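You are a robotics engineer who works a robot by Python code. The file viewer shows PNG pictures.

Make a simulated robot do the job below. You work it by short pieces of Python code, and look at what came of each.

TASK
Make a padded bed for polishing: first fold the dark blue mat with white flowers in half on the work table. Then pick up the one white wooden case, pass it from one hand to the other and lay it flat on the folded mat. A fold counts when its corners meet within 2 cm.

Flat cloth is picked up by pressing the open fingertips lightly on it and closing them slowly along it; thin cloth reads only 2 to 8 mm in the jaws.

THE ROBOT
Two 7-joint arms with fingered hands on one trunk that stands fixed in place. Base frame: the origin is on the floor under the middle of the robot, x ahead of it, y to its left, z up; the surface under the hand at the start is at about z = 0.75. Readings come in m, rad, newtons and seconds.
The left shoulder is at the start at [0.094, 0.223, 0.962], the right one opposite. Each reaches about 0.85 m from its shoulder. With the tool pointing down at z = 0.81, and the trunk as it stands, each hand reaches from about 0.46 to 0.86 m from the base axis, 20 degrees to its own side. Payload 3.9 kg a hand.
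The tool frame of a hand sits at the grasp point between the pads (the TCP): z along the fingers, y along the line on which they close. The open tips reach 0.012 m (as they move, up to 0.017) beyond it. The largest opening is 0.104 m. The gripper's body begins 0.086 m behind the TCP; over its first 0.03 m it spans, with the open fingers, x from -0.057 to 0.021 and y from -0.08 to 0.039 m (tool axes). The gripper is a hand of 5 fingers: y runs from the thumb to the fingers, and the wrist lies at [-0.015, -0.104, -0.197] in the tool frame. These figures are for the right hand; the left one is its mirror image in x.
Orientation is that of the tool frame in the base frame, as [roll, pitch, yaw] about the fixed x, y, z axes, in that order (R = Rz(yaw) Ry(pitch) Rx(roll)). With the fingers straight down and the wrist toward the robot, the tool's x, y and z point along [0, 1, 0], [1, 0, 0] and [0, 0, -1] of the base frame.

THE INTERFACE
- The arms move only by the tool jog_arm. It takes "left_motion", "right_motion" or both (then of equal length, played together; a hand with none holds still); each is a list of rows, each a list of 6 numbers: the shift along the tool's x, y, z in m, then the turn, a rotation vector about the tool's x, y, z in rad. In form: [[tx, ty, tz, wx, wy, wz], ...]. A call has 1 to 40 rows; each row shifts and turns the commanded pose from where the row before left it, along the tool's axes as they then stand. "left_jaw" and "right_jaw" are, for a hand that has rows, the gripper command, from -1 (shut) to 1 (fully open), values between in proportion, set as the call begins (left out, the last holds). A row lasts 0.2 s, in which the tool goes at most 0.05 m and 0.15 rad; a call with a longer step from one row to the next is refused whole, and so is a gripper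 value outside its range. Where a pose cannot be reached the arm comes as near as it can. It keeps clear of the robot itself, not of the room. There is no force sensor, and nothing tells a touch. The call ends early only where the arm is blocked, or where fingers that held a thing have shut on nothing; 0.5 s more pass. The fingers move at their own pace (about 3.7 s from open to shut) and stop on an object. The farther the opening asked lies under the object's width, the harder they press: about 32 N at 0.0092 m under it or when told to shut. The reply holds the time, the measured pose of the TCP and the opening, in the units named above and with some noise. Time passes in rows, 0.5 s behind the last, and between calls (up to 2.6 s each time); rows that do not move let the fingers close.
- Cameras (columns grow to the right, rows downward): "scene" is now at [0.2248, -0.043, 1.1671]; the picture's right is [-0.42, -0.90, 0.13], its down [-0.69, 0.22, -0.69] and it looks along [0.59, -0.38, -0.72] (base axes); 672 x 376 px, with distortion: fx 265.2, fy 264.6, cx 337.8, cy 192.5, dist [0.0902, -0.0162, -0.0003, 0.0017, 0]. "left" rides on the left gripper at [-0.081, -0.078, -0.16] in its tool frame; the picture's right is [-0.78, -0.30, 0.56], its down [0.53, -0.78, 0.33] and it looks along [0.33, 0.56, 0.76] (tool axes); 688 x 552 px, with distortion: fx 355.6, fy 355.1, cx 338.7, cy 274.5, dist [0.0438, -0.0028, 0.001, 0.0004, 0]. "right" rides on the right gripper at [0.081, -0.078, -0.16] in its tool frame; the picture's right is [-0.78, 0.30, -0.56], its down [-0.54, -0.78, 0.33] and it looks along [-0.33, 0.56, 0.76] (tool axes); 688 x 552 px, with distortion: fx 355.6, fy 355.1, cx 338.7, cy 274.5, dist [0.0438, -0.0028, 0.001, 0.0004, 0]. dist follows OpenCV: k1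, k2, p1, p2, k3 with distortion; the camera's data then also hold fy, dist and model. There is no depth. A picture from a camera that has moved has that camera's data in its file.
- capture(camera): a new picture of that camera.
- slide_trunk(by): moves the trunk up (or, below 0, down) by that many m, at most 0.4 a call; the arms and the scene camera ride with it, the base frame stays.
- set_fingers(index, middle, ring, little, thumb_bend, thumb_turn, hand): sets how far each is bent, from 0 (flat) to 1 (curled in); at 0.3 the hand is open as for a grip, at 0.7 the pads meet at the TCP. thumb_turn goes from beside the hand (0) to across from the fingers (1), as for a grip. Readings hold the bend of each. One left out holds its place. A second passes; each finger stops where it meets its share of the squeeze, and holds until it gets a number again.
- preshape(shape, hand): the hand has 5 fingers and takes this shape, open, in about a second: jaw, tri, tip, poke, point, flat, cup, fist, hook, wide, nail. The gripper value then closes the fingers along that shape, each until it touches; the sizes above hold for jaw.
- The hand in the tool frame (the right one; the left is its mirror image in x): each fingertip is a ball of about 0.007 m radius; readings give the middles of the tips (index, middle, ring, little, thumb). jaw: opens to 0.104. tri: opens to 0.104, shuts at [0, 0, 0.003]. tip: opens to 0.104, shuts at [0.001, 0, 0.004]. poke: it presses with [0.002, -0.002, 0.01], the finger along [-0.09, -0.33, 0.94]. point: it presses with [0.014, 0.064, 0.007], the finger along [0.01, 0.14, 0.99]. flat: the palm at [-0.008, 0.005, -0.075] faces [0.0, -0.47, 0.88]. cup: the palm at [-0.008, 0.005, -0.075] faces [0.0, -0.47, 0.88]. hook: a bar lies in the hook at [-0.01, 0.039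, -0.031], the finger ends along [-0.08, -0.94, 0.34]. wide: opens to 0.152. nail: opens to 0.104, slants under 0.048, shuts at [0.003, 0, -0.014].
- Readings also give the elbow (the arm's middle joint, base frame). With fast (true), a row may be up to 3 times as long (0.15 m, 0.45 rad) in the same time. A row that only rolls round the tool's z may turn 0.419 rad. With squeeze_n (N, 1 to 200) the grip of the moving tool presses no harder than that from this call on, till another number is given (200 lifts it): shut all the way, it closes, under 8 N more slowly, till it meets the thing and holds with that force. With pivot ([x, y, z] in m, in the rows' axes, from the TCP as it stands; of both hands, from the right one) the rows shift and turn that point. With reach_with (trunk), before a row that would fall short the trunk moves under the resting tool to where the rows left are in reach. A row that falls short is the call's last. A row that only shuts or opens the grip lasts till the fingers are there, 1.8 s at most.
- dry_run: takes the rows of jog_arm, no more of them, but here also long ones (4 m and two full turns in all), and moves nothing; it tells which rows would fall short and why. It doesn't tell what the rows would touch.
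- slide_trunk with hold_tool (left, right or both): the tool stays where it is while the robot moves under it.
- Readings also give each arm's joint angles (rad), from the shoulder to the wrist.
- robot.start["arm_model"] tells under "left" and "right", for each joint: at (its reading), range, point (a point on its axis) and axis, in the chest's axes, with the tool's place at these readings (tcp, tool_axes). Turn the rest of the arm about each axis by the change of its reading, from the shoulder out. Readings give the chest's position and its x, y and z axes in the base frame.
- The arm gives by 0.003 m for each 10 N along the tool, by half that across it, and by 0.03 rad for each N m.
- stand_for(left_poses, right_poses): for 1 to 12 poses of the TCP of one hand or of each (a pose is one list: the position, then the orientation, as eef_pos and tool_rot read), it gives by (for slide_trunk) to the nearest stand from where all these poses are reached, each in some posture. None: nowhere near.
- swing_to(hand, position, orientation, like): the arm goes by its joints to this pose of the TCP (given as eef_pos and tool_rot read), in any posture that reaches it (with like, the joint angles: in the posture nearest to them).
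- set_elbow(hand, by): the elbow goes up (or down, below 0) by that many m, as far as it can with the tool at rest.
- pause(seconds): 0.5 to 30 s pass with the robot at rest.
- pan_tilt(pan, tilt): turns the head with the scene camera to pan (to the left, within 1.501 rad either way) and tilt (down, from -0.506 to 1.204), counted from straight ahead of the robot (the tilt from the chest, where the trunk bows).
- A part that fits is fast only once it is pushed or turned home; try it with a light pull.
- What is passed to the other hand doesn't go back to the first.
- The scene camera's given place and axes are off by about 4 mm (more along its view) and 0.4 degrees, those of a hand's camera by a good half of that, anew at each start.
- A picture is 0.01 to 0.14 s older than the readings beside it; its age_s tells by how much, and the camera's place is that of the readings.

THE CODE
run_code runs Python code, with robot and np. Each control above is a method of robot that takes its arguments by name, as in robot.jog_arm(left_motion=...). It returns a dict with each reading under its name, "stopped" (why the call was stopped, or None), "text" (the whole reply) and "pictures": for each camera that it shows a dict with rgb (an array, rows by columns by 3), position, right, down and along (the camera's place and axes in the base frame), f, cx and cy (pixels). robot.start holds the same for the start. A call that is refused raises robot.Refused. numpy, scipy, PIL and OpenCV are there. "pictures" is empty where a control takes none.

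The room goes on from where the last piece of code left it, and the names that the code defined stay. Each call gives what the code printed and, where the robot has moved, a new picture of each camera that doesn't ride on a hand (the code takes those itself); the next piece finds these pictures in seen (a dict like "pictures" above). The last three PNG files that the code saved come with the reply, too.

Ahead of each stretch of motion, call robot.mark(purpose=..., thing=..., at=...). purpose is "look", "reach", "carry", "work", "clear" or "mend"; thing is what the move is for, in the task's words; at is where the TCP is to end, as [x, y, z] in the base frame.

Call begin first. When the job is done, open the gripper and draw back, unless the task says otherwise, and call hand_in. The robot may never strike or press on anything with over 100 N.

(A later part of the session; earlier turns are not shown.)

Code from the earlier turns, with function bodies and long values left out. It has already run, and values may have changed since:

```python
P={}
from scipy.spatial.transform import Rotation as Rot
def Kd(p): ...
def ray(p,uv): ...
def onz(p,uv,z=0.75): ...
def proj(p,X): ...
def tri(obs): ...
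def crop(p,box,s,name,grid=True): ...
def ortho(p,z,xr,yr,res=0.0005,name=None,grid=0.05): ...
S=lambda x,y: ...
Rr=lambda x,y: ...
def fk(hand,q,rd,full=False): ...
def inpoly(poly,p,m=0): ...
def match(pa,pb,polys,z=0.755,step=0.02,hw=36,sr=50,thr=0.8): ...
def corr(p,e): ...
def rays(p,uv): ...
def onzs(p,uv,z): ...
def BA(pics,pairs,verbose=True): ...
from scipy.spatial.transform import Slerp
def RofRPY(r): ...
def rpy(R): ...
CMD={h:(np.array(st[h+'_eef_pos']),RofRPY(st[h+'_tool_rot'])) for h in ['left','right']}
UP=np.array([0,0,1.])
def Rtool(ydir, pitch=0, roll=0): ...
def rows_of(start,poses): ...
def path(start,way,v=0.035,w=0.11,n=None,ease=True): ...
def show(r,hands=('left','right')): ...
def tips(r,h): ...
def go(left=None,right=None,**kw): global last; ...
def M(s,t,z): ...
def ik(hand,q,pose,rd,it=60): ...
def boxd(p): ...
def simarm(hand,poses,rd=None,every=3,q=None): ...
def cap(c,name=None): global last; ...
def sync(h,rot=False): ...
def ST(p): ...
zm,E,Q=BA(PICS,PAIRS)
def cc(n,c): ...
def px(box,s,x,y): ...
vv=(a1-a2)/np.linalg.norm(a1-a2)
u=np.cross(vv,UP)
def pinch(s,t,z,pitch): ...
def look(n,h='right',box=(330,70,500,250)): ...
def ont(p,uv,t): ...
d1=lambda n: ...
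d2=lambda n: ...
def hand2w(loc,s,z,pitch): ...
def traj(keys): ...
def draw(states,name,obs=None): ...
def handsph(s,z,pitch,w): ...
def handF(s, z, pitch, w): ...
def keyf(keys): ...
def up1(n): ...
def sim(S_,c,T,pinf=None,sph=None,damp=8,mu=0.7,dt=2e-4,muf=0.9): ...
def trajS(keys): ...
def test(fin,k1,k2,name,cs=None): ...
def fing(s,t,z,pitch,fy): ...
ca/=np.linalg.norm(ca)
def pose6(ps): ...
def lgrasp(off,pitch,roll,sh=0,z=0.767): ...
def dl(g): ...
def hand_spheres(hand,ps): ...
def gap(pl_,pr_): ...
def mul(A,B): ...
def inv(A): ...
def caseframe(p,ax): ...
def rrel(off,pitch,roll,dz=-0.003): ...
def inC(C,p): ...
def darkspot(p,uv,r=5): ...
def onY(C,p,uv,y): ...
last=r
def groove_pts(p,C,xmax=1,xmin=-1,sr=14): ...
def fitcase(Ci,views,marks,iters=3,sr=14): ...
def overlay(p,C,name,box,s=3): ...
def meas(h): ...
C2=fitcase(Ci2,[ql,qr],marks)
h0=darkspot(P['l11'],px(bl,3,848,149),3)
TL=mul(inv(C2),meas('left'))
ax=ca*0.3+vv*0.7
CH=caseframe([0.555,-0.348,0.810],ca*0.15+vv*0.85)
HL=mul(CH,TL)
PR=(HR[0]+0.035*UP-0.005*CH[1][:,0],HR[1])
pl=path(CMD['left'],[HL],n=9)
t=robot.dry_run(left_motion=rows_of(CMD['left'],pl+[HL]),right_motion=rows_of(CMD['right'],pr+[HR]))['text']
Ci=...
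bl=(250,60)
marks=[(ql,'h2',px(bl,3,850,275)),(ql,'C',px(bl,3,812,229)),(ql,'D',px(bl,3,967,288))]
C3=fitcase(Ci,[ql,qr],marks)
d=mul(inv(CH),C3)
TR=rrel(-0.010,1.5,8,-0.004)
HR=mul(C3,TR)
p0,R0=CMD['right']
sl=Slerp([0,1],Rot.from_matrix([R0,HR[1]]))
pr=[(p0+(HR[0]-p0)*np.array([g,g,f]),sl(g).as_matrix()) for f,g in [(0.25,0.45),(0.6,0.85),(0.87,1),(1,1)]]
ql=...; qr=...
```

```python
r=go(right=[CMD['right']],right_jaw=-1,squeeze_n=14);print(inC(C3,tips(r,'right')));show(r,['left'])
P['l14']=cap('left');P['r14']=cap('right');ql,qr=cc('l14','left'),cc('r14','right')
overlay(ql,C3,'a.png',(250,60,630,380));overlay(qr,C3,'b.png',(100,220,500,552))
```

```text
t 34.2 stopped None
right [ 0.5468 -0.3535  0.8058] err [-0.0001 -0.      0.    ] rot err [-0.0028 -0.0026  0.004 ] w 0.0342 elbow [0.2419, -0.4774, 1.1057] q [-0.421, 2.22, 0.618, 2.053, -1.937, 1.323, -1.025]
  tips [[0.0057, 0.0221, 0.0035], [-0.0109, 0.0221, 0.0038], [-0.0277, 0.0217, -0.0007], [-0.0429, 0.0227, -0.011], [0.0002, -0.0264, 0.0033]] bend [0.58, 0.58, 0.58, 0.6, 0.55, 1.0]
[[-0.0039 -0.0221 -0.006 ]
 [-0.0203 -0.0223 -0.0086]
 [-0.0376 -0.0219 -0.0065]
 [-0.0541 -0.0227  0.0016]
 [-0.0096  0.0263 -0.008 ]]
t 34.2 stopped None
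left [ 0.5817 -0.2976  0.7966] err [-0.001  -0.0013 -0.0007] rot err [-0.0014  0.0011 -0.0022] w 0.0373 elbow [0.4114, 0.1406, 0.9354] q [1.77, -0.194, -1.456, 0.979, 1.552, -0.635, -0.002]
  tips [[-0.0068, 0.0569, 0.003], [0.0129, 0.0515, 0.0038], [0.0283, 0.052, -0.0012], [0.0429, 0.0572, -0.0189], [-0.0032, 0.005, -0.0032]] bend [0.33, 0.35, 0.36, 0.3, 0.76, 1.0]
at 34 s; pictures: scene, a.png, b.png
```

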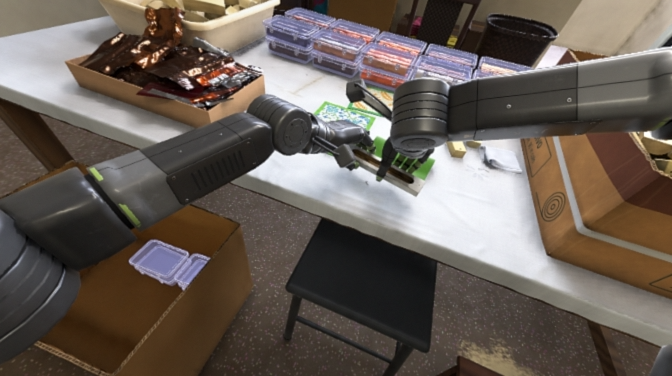

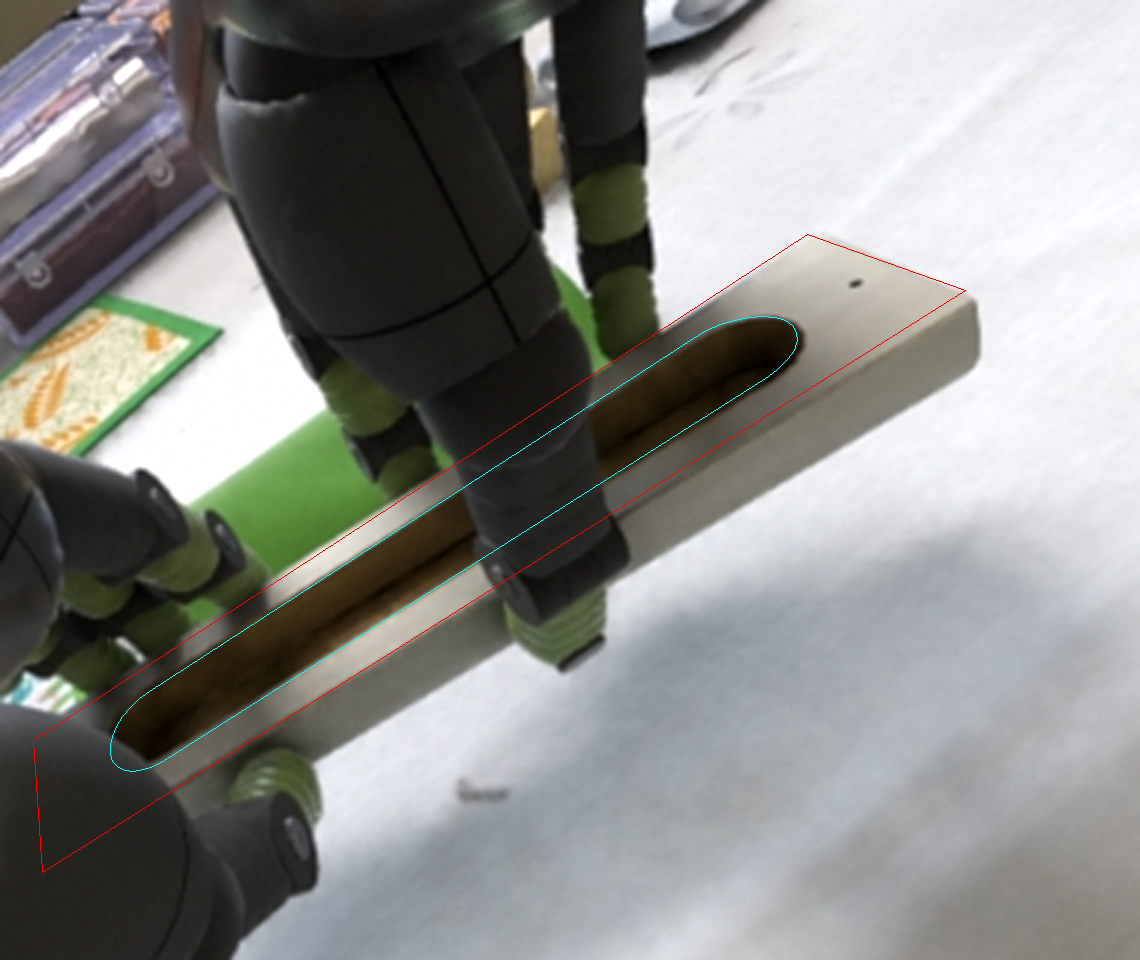

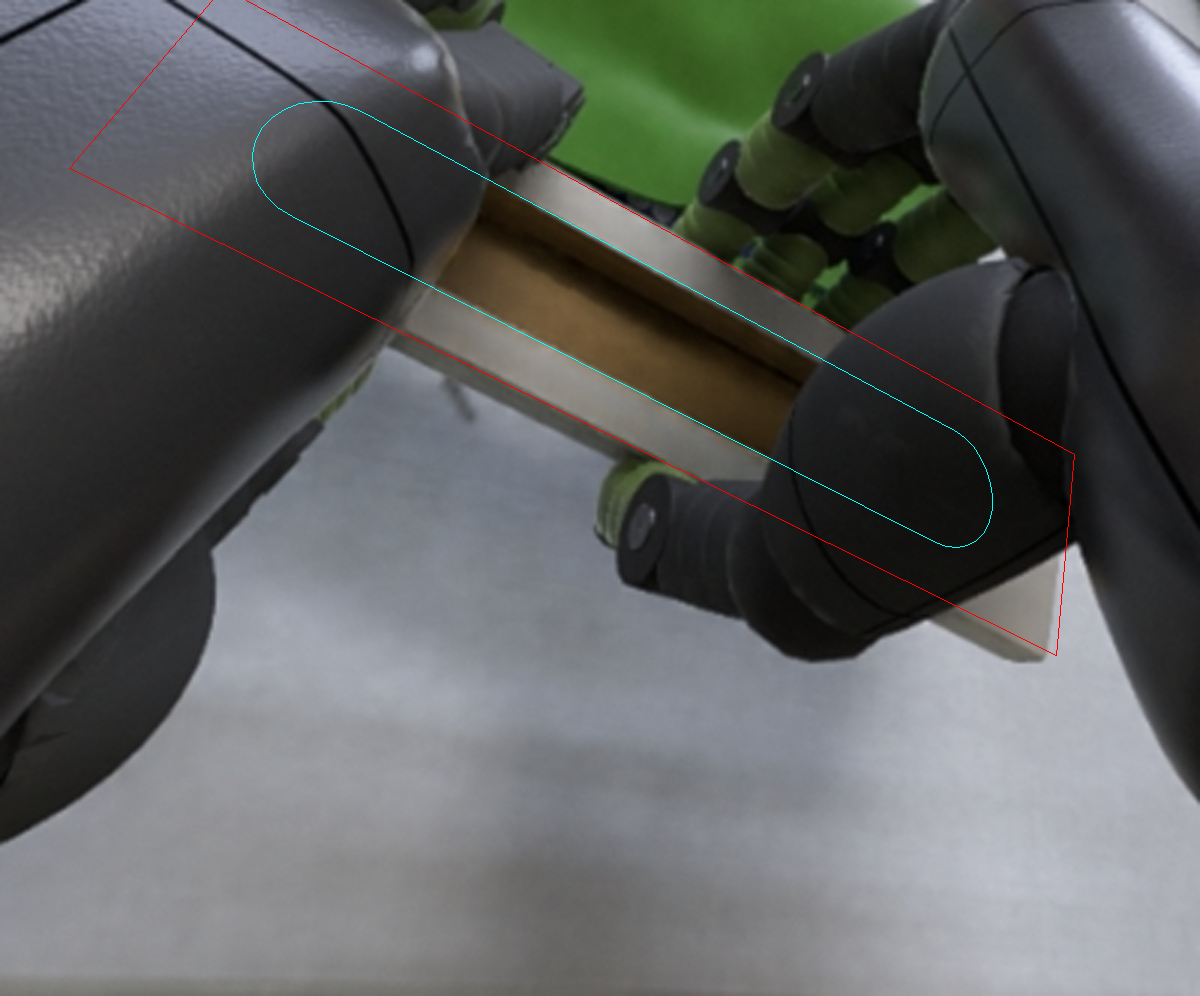

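```python
sync('left');p0,R0=CMD['left'];aH=C3[1][:,0];nH=-C3[1][:,1]
LEND=(np.array([0.585,-0.16,0.885]),Rtool([0.6,-0.8],12,-5))
robot.mark(purpose='clear',thing='white wooden case',at=[float(x) for x in LEND[0]])
r=robot.set_fingers(hand='left',index=0.24,middle=0.26,ring=0.27,thumb_bend=0.55);last=r;show(r)
print(inC(C3,tips(r,'left')))
P['l15']=cap('left');P['r15']=cap('right');ql,qr=cc('l15','left'),cc('r15','right')
C4=fitcase(C3,[ql,qr],[(ql,'h2',darkspot(ql,px(bl,3,855,283),8))])
d=mul(inv(CH),C4);print(d[0],np.degrees(rpy(d[1])));print(inC(C4,tips(last,'right')))
overlay(ql,C4,'a.png',(250,60,630,380));overlay(qr,C4,'b.png',(100,220,500,552))
```

```text
t 35.5 stopped None
left [ 0.5817 -0.2974  0.7966] err [0.     0.0002 0.    ] rot err [-0.0022  0.003  -0.0032] w 0.0768 elbow [0.4131, 0.1407, 0.934] q [1.77, -0.192, -1.456, 0.981, 1.55, -0.634, 0.0]
  tips [[-0.0069, 0.0636, 0.0008], [0.0118, 0.0661, 0.003], [0.0278, 0.0632, -0.0003], [0.0429, 0.0572, -0.0189], [0.0006, -0.0267, 0.0034]] bend [0.26, 0.26, 0.27, 0.3, 0.58, 1.0]
right [ 0.5469 -0.3539  0.8058] err [-0.     -0.0004  0.    ] rot err [-0.0025 -0.0012  0.0011] w 0.0337 elbow [0.2419, -0.4774, 1.1057] q [-0.421, 2.222, 0.618, 2.053, -1.937, 1.323, -1.023]
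  tips [[0.0058, 0.0223, 0.0042], [-0.0109, 0.0221, 0.0038], [-0.0277, 0.0217, -0.0007], [-0.0429, 0.0227, -0.011], [0.0011, -0.0274, 0.0033]] bend [0.58, 0.58, 0.59, 0.61, 0.55, 1.0]
[[ 0.0358 -0.0295  0.008 ]
 [ 0.0534 -0.0354  0.0041]
 [ 0.07   -0.0342  0.0039]
 [ 0.0888 -0.0251  0.017 ]
 [ 0.0517  0.0531 -0.0259]]
n [80, 39] rms 0.2500129812466764
[ 0.0002 -0.0006  0.0003] [ 0.6791 -0.4022 -2.4713]
[[-0.003  -0.0227 -0.0069]
 [-0.0196 -0.0232 -0.0088]
 [-0.0369 -0.0234 -0.0067]
 [-0.0533 -0.0247  0.0014]
 [-0.0096  0.0267 -0.0086]]
at 36 s; pictures: scene, a.png, b.png
```

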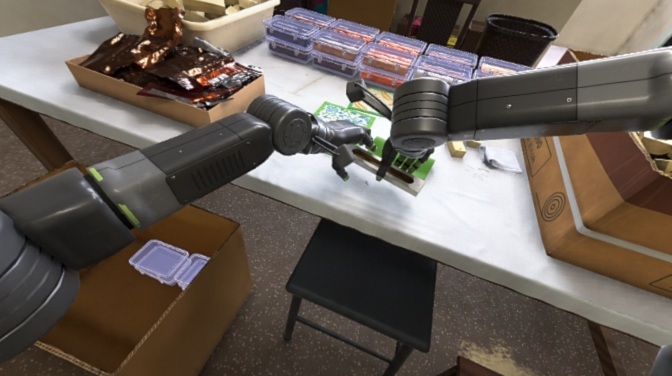

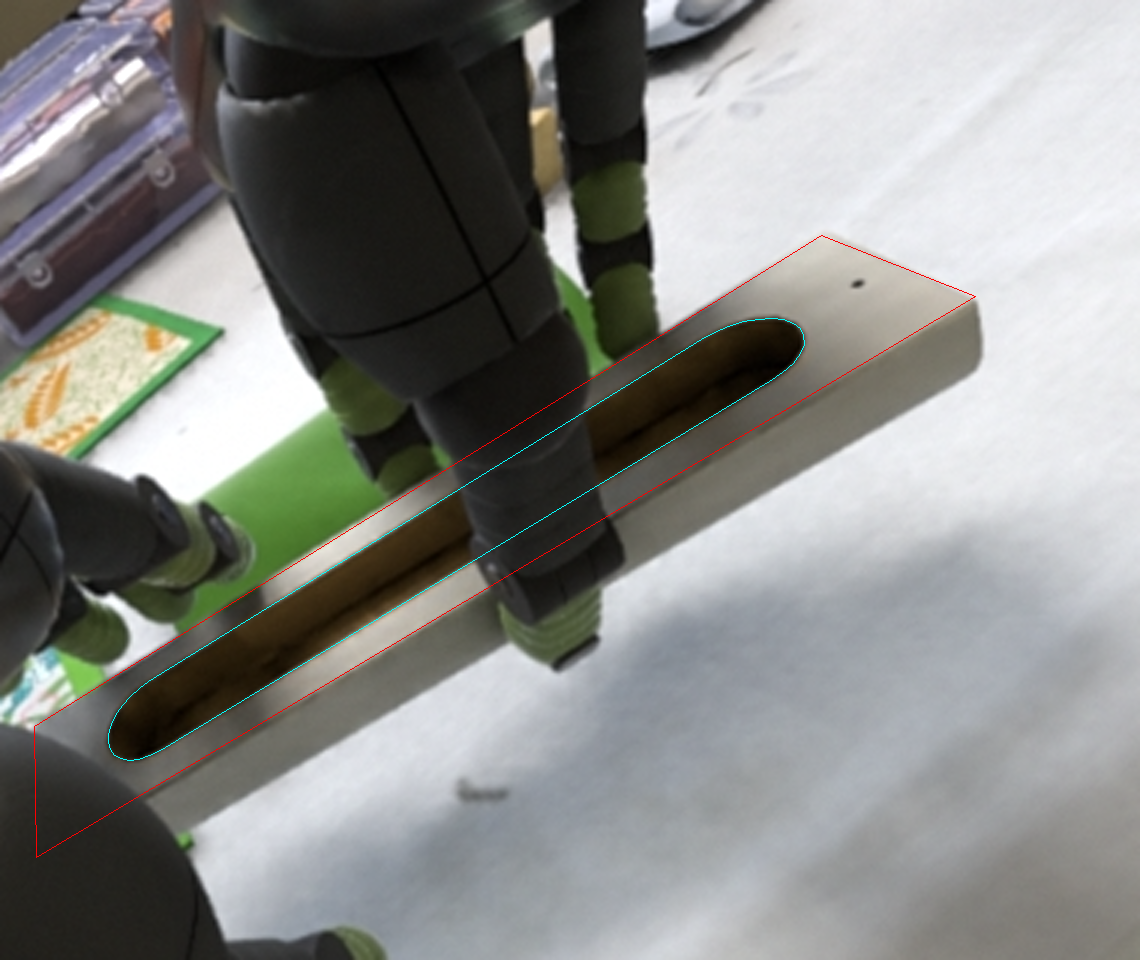

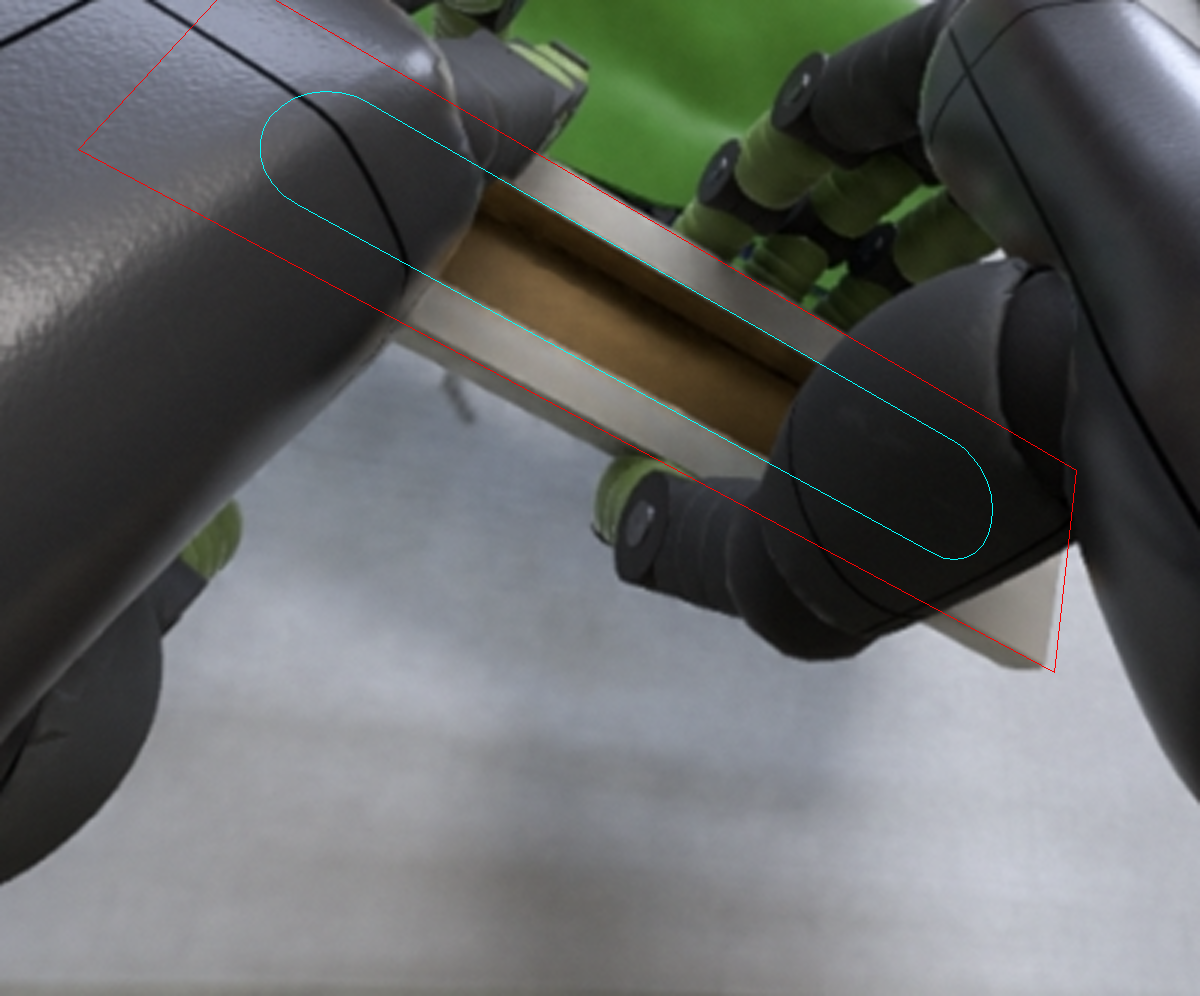

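```python
sync('left');sync('right');TR=mul(inv(C4),CMD['right'])
p0,R0=CMD['left']
pl=[(p0+UP*z+aH*a,R0) for z,a in [(0.006,0.004),(0.015,0.014),(0.026,0.030)]]
pl+=path(pl[-1],[(p0+0.05*UP+0.065*aH-0.025*nH,Rtool([0.5,-0.87],16,-7)),LEND],n=8)
axm=vv-0.02*u
CP=caseframe(M(0.036,0.0,0.798),axm);CF=caseframe(M(0.032,0.0,0.777),axm)
pr=[CMD['right']]*3+path(CMD['right'],[mul(caseframe(M(-0.01,0.006,0.809),axm),TR),mul(CP,TR)],n=8)
print([gap(a,b_)[0] for a,b_ in zip(pl,pr)])
t=robot.dry_run(left_motion=rows_of(CMD['left'],pl+[LEND]),right_motion=rows_of(CMD['right'],pr+[mul(CF,TR)]))['text'];print(t[:100])
if t.startswith('every'):
    robot.mark(purpose='carry',thing='white wooden case',at=[float(x) for x in mul(CF,TR)[0]])
    r=go(left=pl,right=pr)
    P['l16']=cap('left');P['r16']=cap('right');P['s16']=cap('scene');ql,qr=cc('l16','left'),cc('r16','right')
    Ci=mul(meas('right'),inv(TR))
    overlay(ql,Ci,'a.png',(288,0,688,320));overlay(qr,Ci,'b.png',(100,150,500,500));crop(P['s16'],(330,100,480,220),6,'c.png')
```

```text
[0.033, 0.033, 0.037, 0.043, 0.049, 0.056, 0.066, 0.076, 0.087, 0.097, 0.108]
every row is in reach
left fingertips at the last pose, as now bent (base frame): [[0.617, -0.214, 0
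t 38.3 stopped None
left [ 0.5876 -0.1601  0.8832] err [ 0.0026 -0.0001 -0.0018] rot err [-0.0017 -0.0017 -0.0021] w 0.0791 elbow [0.4159, 0.2573, 1.0239] q [2.049, 0.164, -1.529, 1.417, 1.484, -0.833, 0.445]
  tips [[-0.0076, 0.0661, 0.0003], [0.0118, 0.0661, 0.003], [0.0282, 0.0643, -0.0011], [0.0429, 0.0572, -0.0189], [-0.0002, -0.0278, 0.0031]] bend [0.25, 0.26, 0.27, 0.3, 0.58, 0.99]
right [ 0.5955 -0.4404  0.7913] err [ 0.0005  0.0009 -0.0023] rot err [ 0.0032  0.0022 -0.0029] w 0.0325 elbow [0.228, -0.4977, 1.0783] q [-0.476, 2.11, 0.569, 1.787, -1.988, 1.103, -1.377]
  tips [[0.0058, 0.0223, 0.0042], [-0.0109, 0.0221, 0.0038], [-0.0274, 0.0216, -0.0006], [-0.0429, 0.0227, -0.011], [0.0005, -0.0265, 0.0024]] bend [0.58, 0.58, 0.59, 0.61, 0.56, 1.0]
at 38 s; pictures: scene, a.png, b.png, c.png
```

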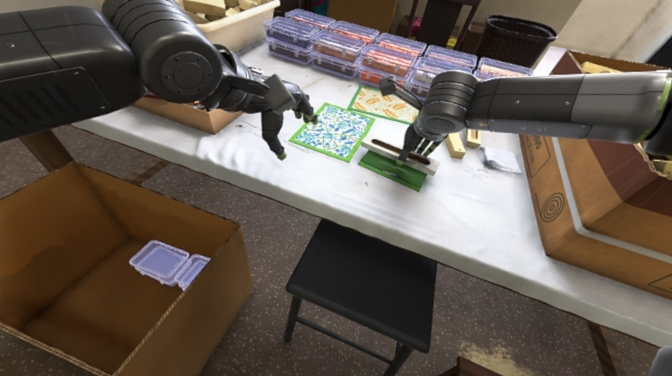

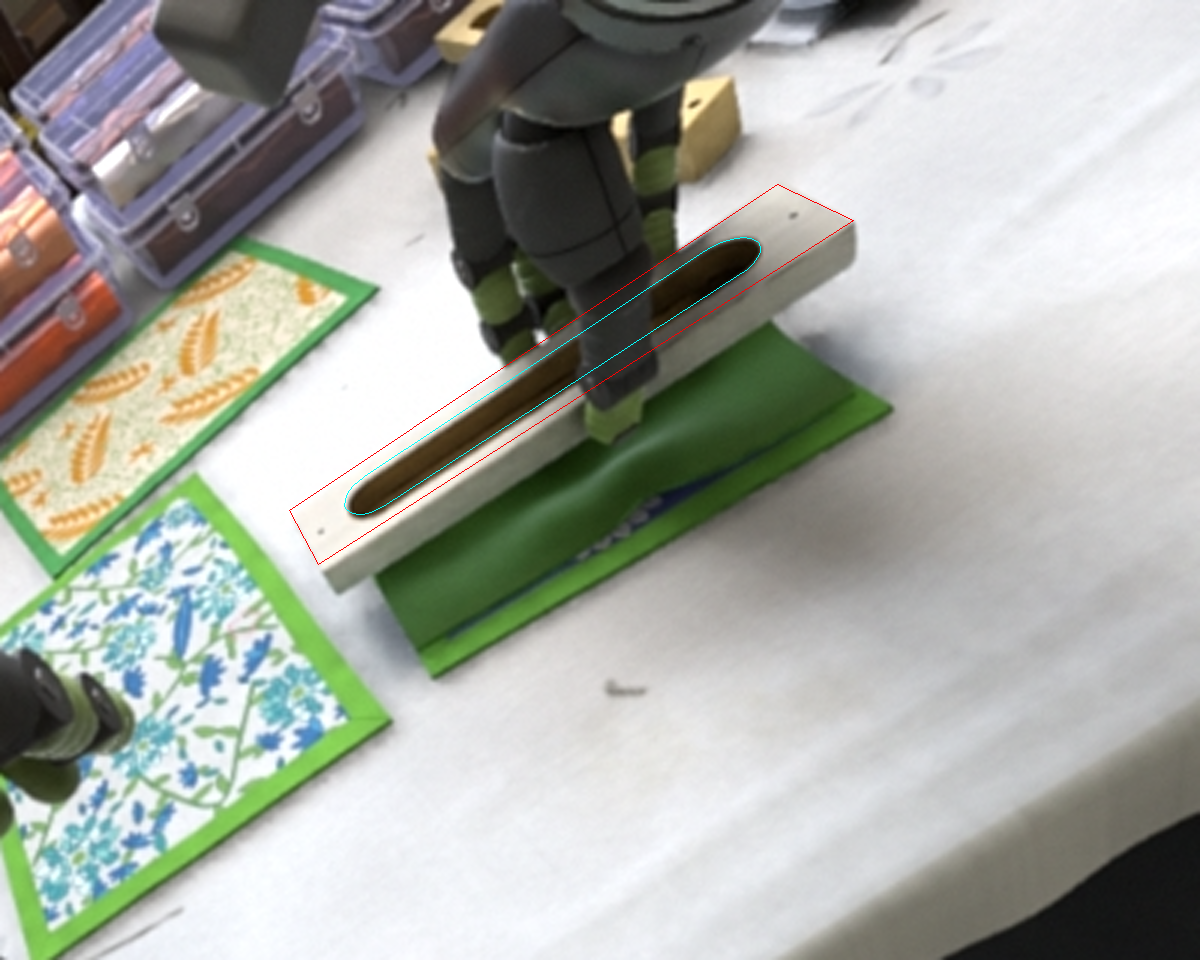

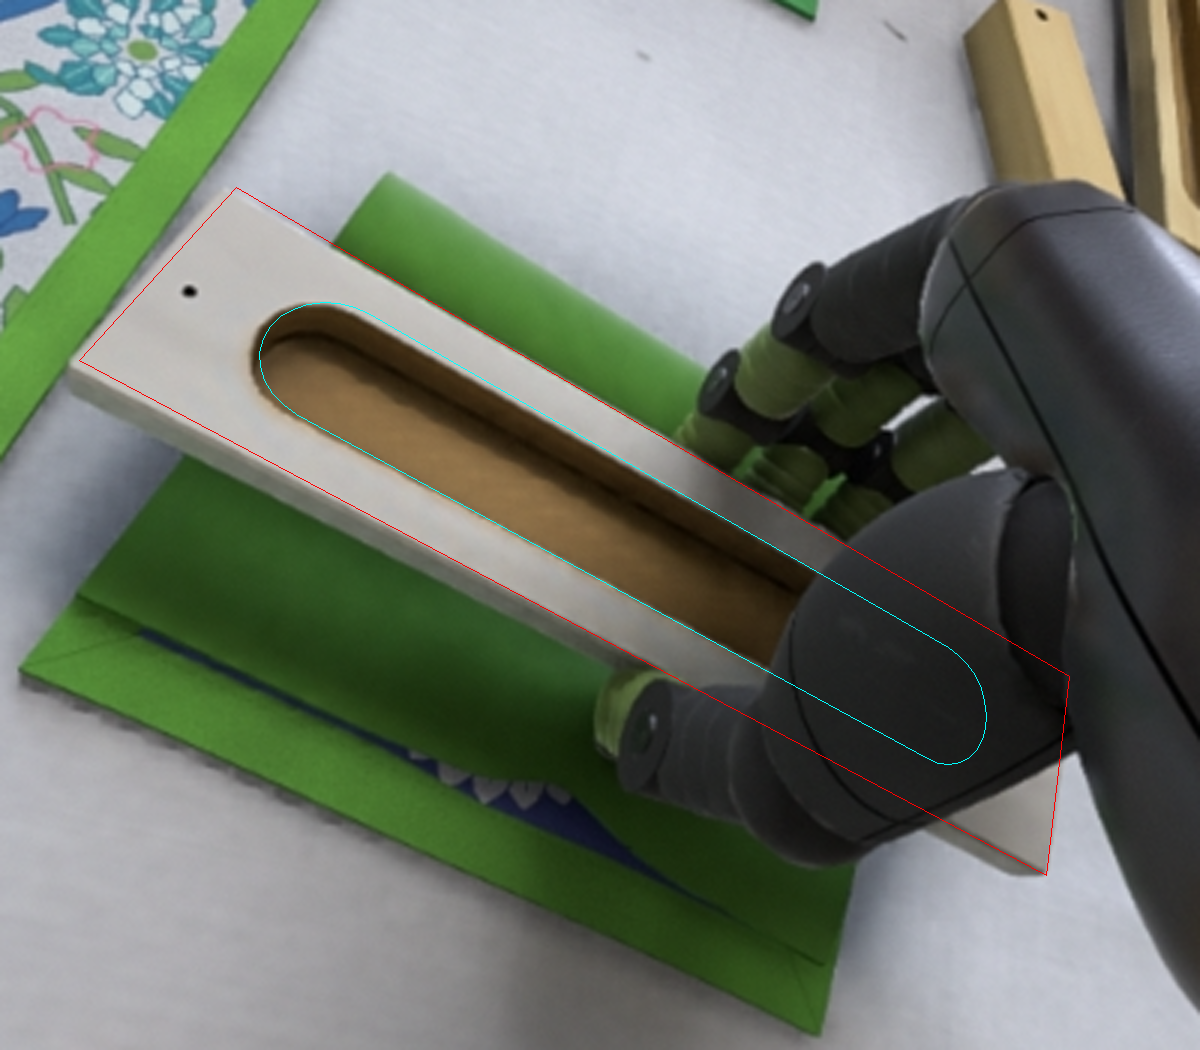

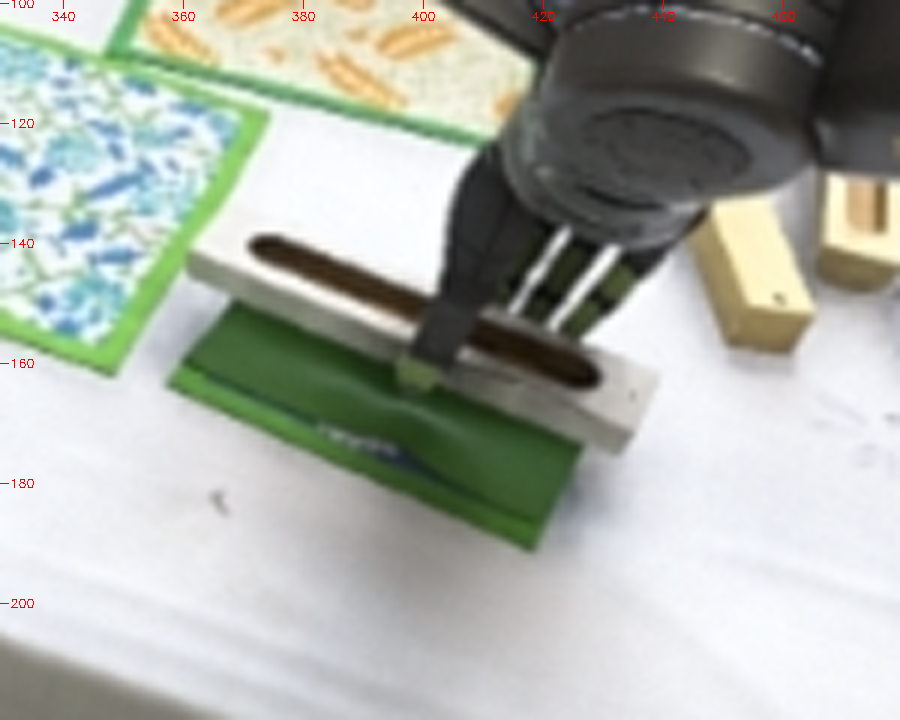

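```python
C5=fitcase(Ci,[ql,qr],[(qr,'h1',px((100,150),3,189,291)),(ql,'h1',px((288,0),3,321,531)),(ql,'h2',px((288,0),3,793,215))],sr=7)
print(ST(C5[0]),np.degrees(rpy(CF[1].T@C5[1])))
sync('right');TR=mul(inv(C5),CMD['right'])
CF=caseframe(M(0.031,0.0,0.7765),axm);G=mul(CF,TR)
p0,R0=CMD['right'];sl=Slerp([0,1],Rot.from_matrix([R0,G[1]]))
pr=[(p0+(G[0]-p0)*np.array([g,g,f]),sl(min(1,1.5*f)).as_matrix()) for f,g in [(0.25,0.2),(0.55,0.45),(0.78,0.7),(0.92,0.9),(1,1)]]
print(G[0]-p0)
r=go(right=pr)
P['l17']=cap('left');P['r17']=cap('right');ql,qr=cc('l17','left'),cc('r17','right')
Ci=mul(meas('right'),inv(TR));print(ST(Ci[0]))
overlay(ql,Ci,'a.png',(360,30,620,260),4);overlay(qr,Ci,'b.png',(100,150,500,500))
```

```text
n [86, 71] rms 0.5888457113380983
[[0.0357 0.0014 0.7944]] [ 0.2659  0.8689 -0.1679]
[-0.0037  0.003  -0.018 ]
t 39.8 stopped None
right [ 0.5906 -0.4369  0.7753] err [-0.0012  0.0005  0.002 ] rot err [-0.0004 -0.0007  0.0007] w 0.0326 elbow [0.2296, -0.5022, 1.0722] q [-0.499, 2.094, 0.552, 1.824, -2.054, 1.077, -1.316]
  tips [[0.0058, 0.0223, 0.0042], [-0.0109, 0.0221, 0.0038], [-0.0274, 0.0216, -0.0006], [-0.0429, 0.0227, -0.011], [0.002, -0.0257, 0.0029]] bend [0.58, 0.58, 0.59, 0.61, 0.56, 1.0]
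[[ 0.03   -0.0007  0.7785]]
at 40 s; pictures: scene, a.png, b.png
```

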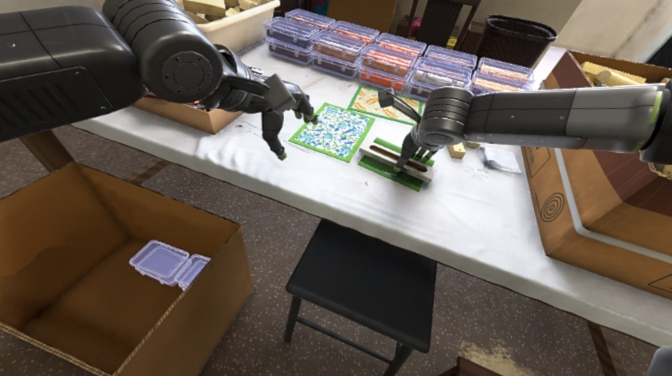

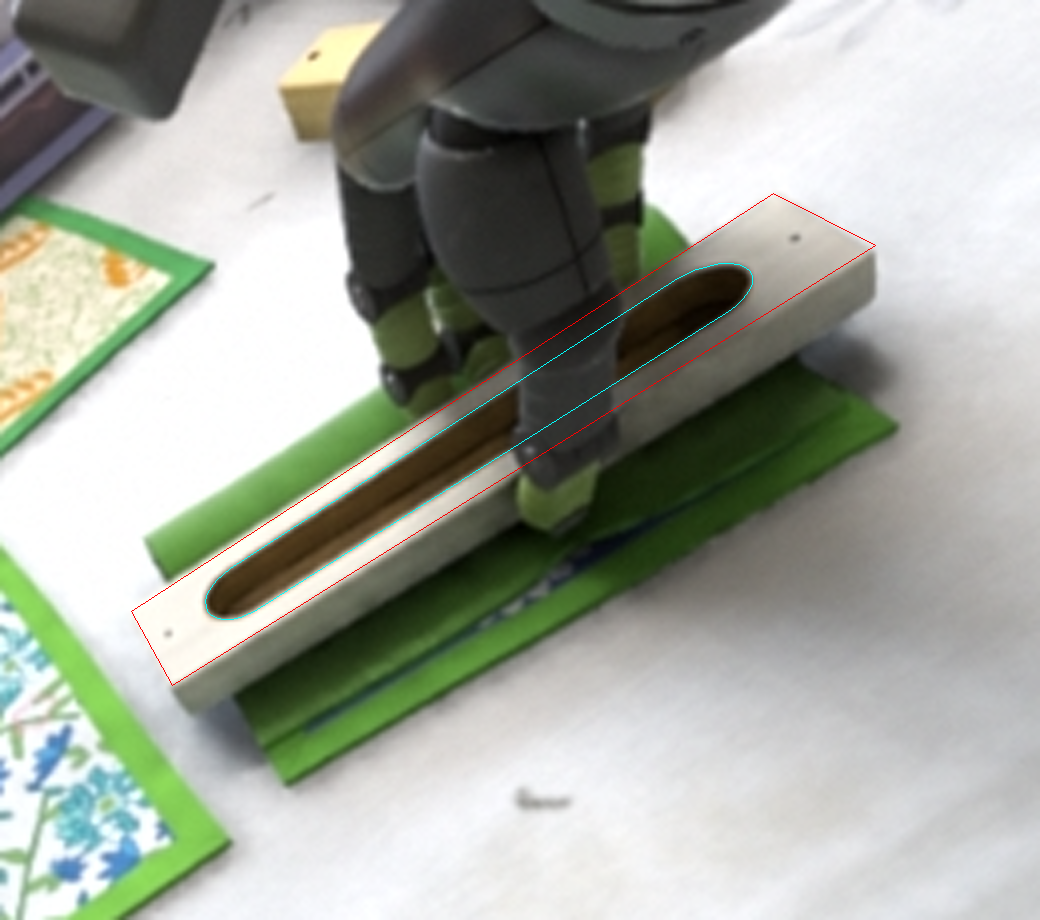

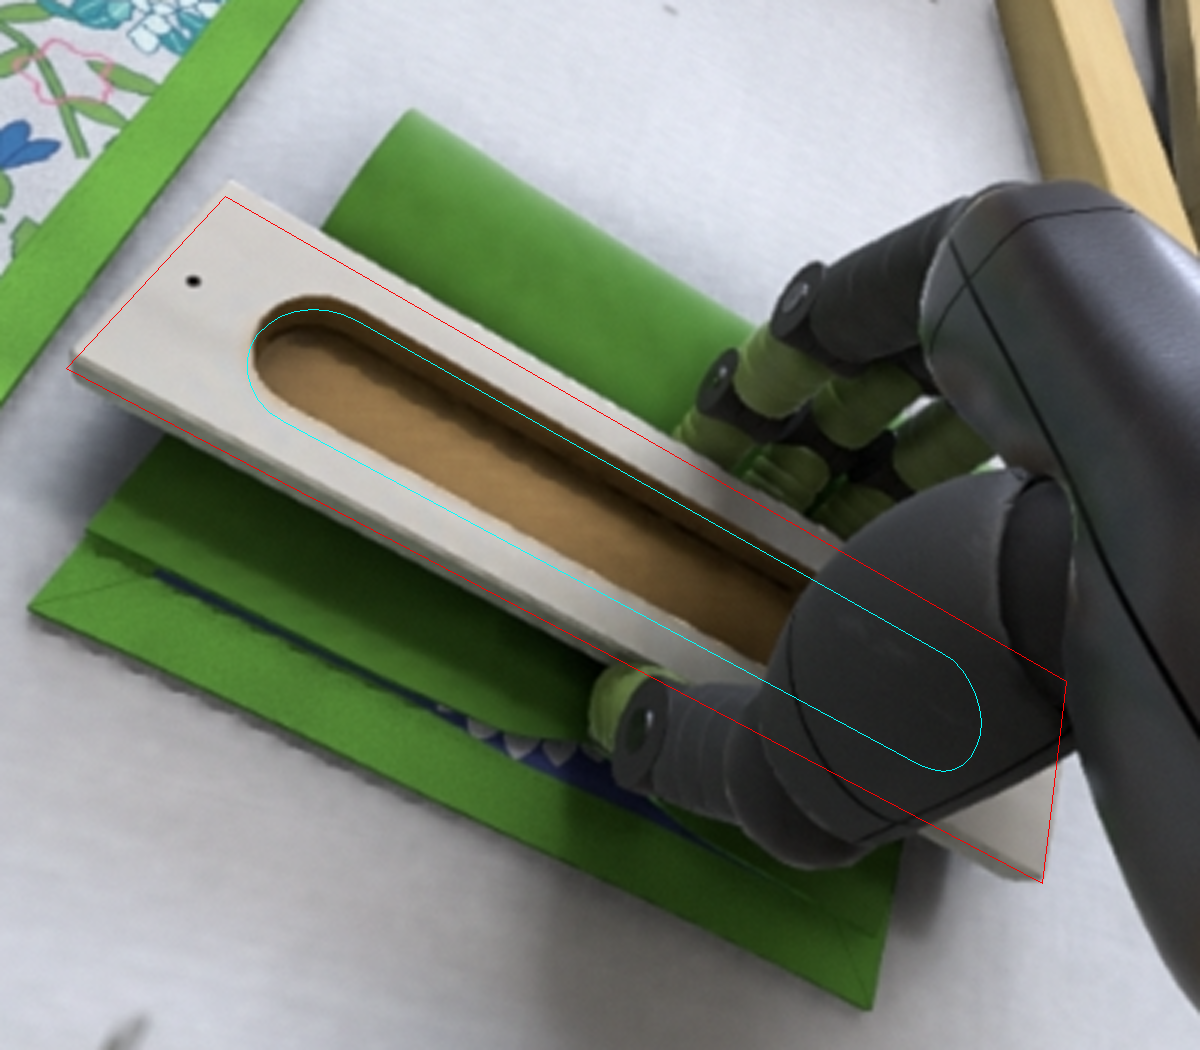

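```python
bb=(100,150);K={}
for n,xy,z in [('botL',(27,607),zm+.001),('botR',(872,1008),zm+.001),('topL',(86,526),zm+.004),('topR',(876,936),zm+.004)]:
    K[n]=onz(qr,px(bb,3,*xy),z);print(n,ST(K[n]))
print(np.linalg.norm(K['botL']-K['topL']),np.linalg.norm(K['botR']-K['topR']))
C6=fitcase(Ci,[ql,qr],[(qr,'h1',px(bb,3,193,281)),(ql,'h1',px((360,30),4,168,633)),(ql,'h2',px((360,30),4,795,238))],sr=8)
print(ST(C6[0]),np.degrees(rpy(CF[1].T@C6[1])));print(ST(tips(last,'right')))
```

```text
botL [[-0.0173  0.0789  0.7516]]
botR [[-0.0134 -0.0808  0.7516]]
topL [[-0.0036  0.0794  0.7546]]
topR [[-0.0029 -0.0767  0.7546]]
0.014011224978330787 0.01172444127559749
n [85, 74] rms 0.6430818955642132
[[ 0.033  -0.0001  0.7763]] [-0.1334  0.5333 -1.1195]
[[ 0.0526 -0.0036  0.773 ]
 [ 0.0535 -0.0201  0.7708]
 [ 0.0539 -0.0371  0.7726]
 [ 0.0557 -0.0539  0.7805]
 [ 0.005  -0.0104  0.7717]]
at 40 s; pictures: none, as the robot has not moved
```

```python
p0,R0=CMD['right']
REND=(np.array([0.525,-0.43,0.915]),Rtool(u,0,11))
robot.mark(purpose='clear',thing='white wooden case',at=[float(x) for x in REND[0]])
r=go(right=[CMD['right']],right_jaw=0.1)
if r['right_width']>0.05:
    pr=[(p0+UP*z,R0) for z in (0.008,0.022,0.042)]
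    pr+=path(pr[-1],[(p0+np.array([-0.015,0.002,0.085]),R0),REND],n=6)
    print([gap(CMD['left'],k)[0] for k in pr])
    r=go(right=pr,right_jaw=1)
P['l18']=cap('left');P['r18']=cap('right');P['s18']=cap('scene')
crop(P['l18'],(360,30,620,260),4,'a.png');crop(P['r18'],(60,190,360,440),4,'b.png');crop(P['s18'],(280,70,540,250),5,'c.png')
```

```text
t 40.8 stopped None
right [ 0.5906 -0.4378  0.7756] err [-0.0012 -0.0004  0.0023] rot err [-0.0018 -0.0005  0.0026] w 0.0575 elbow [0.2296, -0.5022, 1.0722] q [-0.497, 2.094, 0.552, 1.822, -2.053, 1.077, -1.319]
  tips [[0.0065, 0.036, 0.0041], [-0.0114, 0.0357, 0.0039], [-0.0274, 0.0357, 0.0016], [-0.0432, 0.0384, -0.0115], [0.0009, -0.0368, 0.0029]] bend [0.47, 0.48, 0.48, 0.48, 0.49, 1.0]
[0.103, 0.107, 0.115, 0.123, 0.135, 0.15, 0.166, 0.181, 0.191]
t 43.3 stopped None
right [ 0.5274 -0.4315  0.9151] err [ 0.0024 -0.0015  0.0001] rot err [0.0037 0.0026 0.0077] w 0.1012 elbow [0.1531, -0.5202, 1.0835] q [-0.051, 1.967, 0.592, 1.939, -1.791, 1.431, -1.527]
  tips [[0.0056, 0.0577, 0.0037], [-0.0112, 0.0588, 0.0035], [-0.0285, 0.0587, -0.0001], [-0.0432, 0.0574, -0.0191], [-0.0002, -0.0599, 0.002]] bend [0.32, 0.3, 0.3, 0.3, 0.3, 0.97]
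at 43 s; pictures: scene, a.png, b.png, c.png
```

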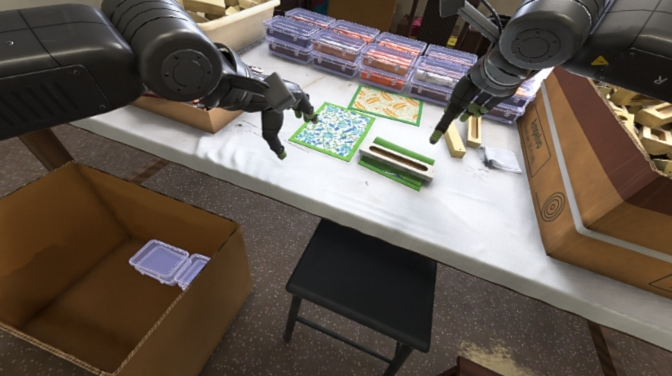

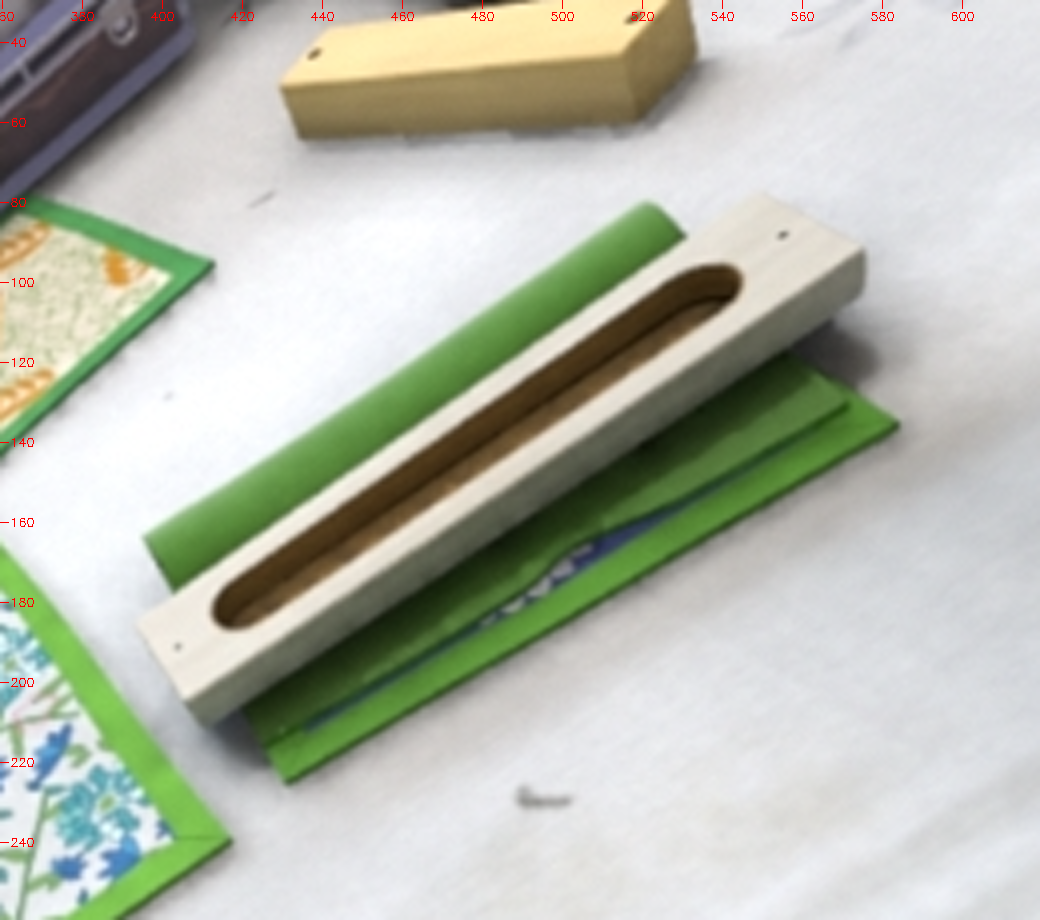

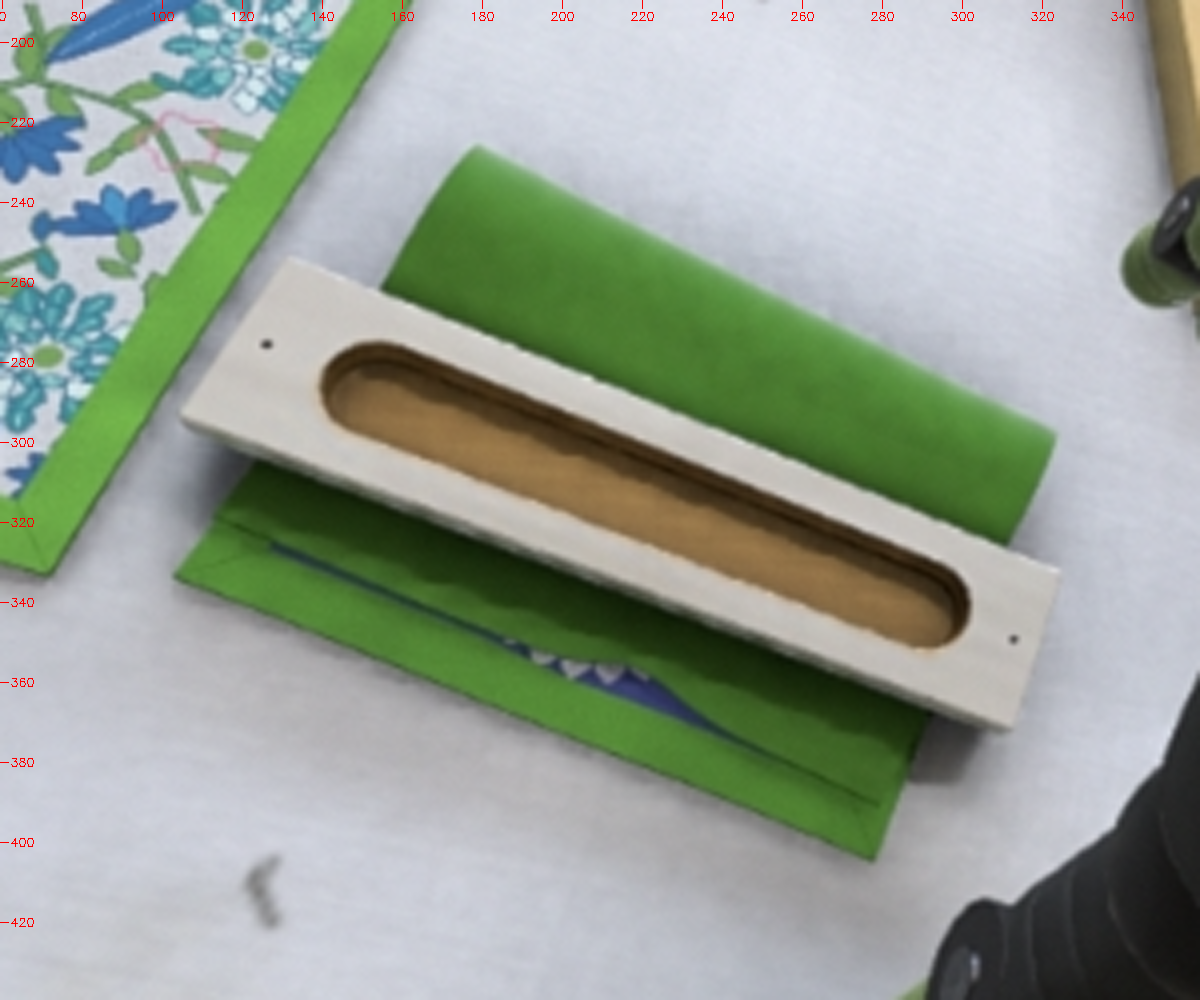

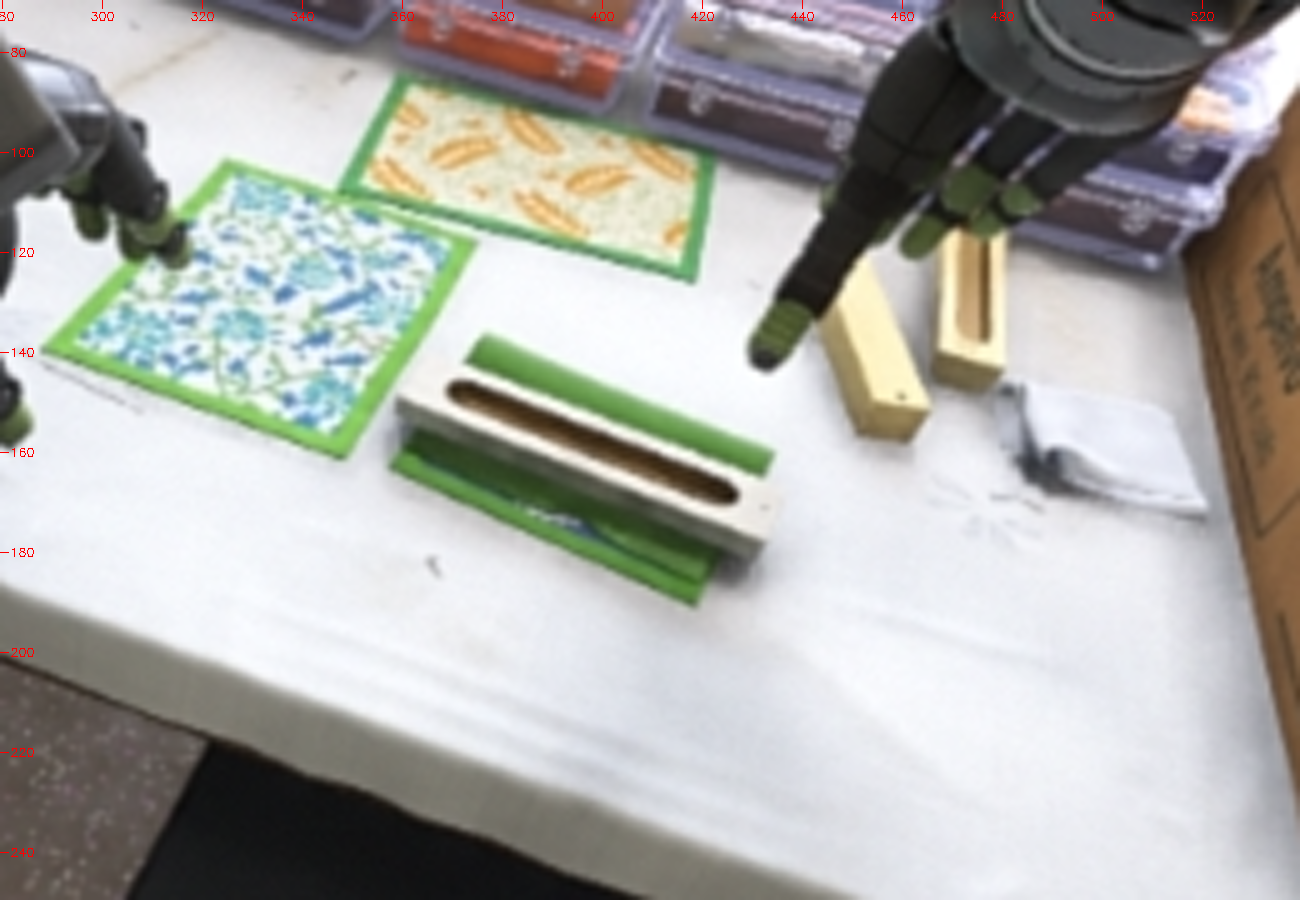

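```python
ql,qr=cc('l18','left'),cc('r18','right');bb=(60,190);bl=(360,30);K={};K2={}
for n,xy,xl,z in [('botL',(173,575),(288,784),zm+.001),('botR',(876,860),(900,424),zm+.001),('topL',(216,514),(263,746),zm+.004),('topR',(880,803),(850,404),zm+.004)]:
    K[n]=onz(qr,px(bb,4,*xy),z);K2[n]=tri([(qr,px(bb,4,*xy)),(ql,px(bl,4,*xl))])[0];print(n,ST(K[n]),ST(K2[n]))
for k in (K,K2): print(np.linalg.norm(k['botL']-k['topL']),np.linalg.norm(k['botR']-k['topR']))
C7=fitcase(C6,[ql,qr],[(qr,'h1',px(bb,4,266,344)),(qr,'h2',px(bb,4,1013,638)),(ql,'h1',px(bl,4,178,646)),(ql,'h2',px(bl,4,783,234))],sr=9)
print(ST(C7[0]),np.degrees(rpy(CF[1].T@C7[1])))
```

```text
botL [[-0.0194  0.0784  0.7516]] [[-0.0195  0.0781  0.7514]]
botR [[-0.0156 -0.0803  0.7516]] [[-0.0152 -0.0801  0.7507]]
topL [[-0.0058  0.0785  0.7546]] [[-0.006   0.0784  0.7553]]
topR [[-0.0046 -0.0755  0.7546]] [[-0.0045 -0.0754  0.7544]]
0.01392746212889499 0.012357121600662936
0.014117742809478067 0.012307787835168804
n [110, 110] rms 0.32634585446622777
[[ 0.03   -0.0002  0.777 ]] [-0.6597  0.0242  3.1564]
at 43 s; pictures: none, as the robot has not moved
```

Request:
hand_in()

```text
Handed in.
```

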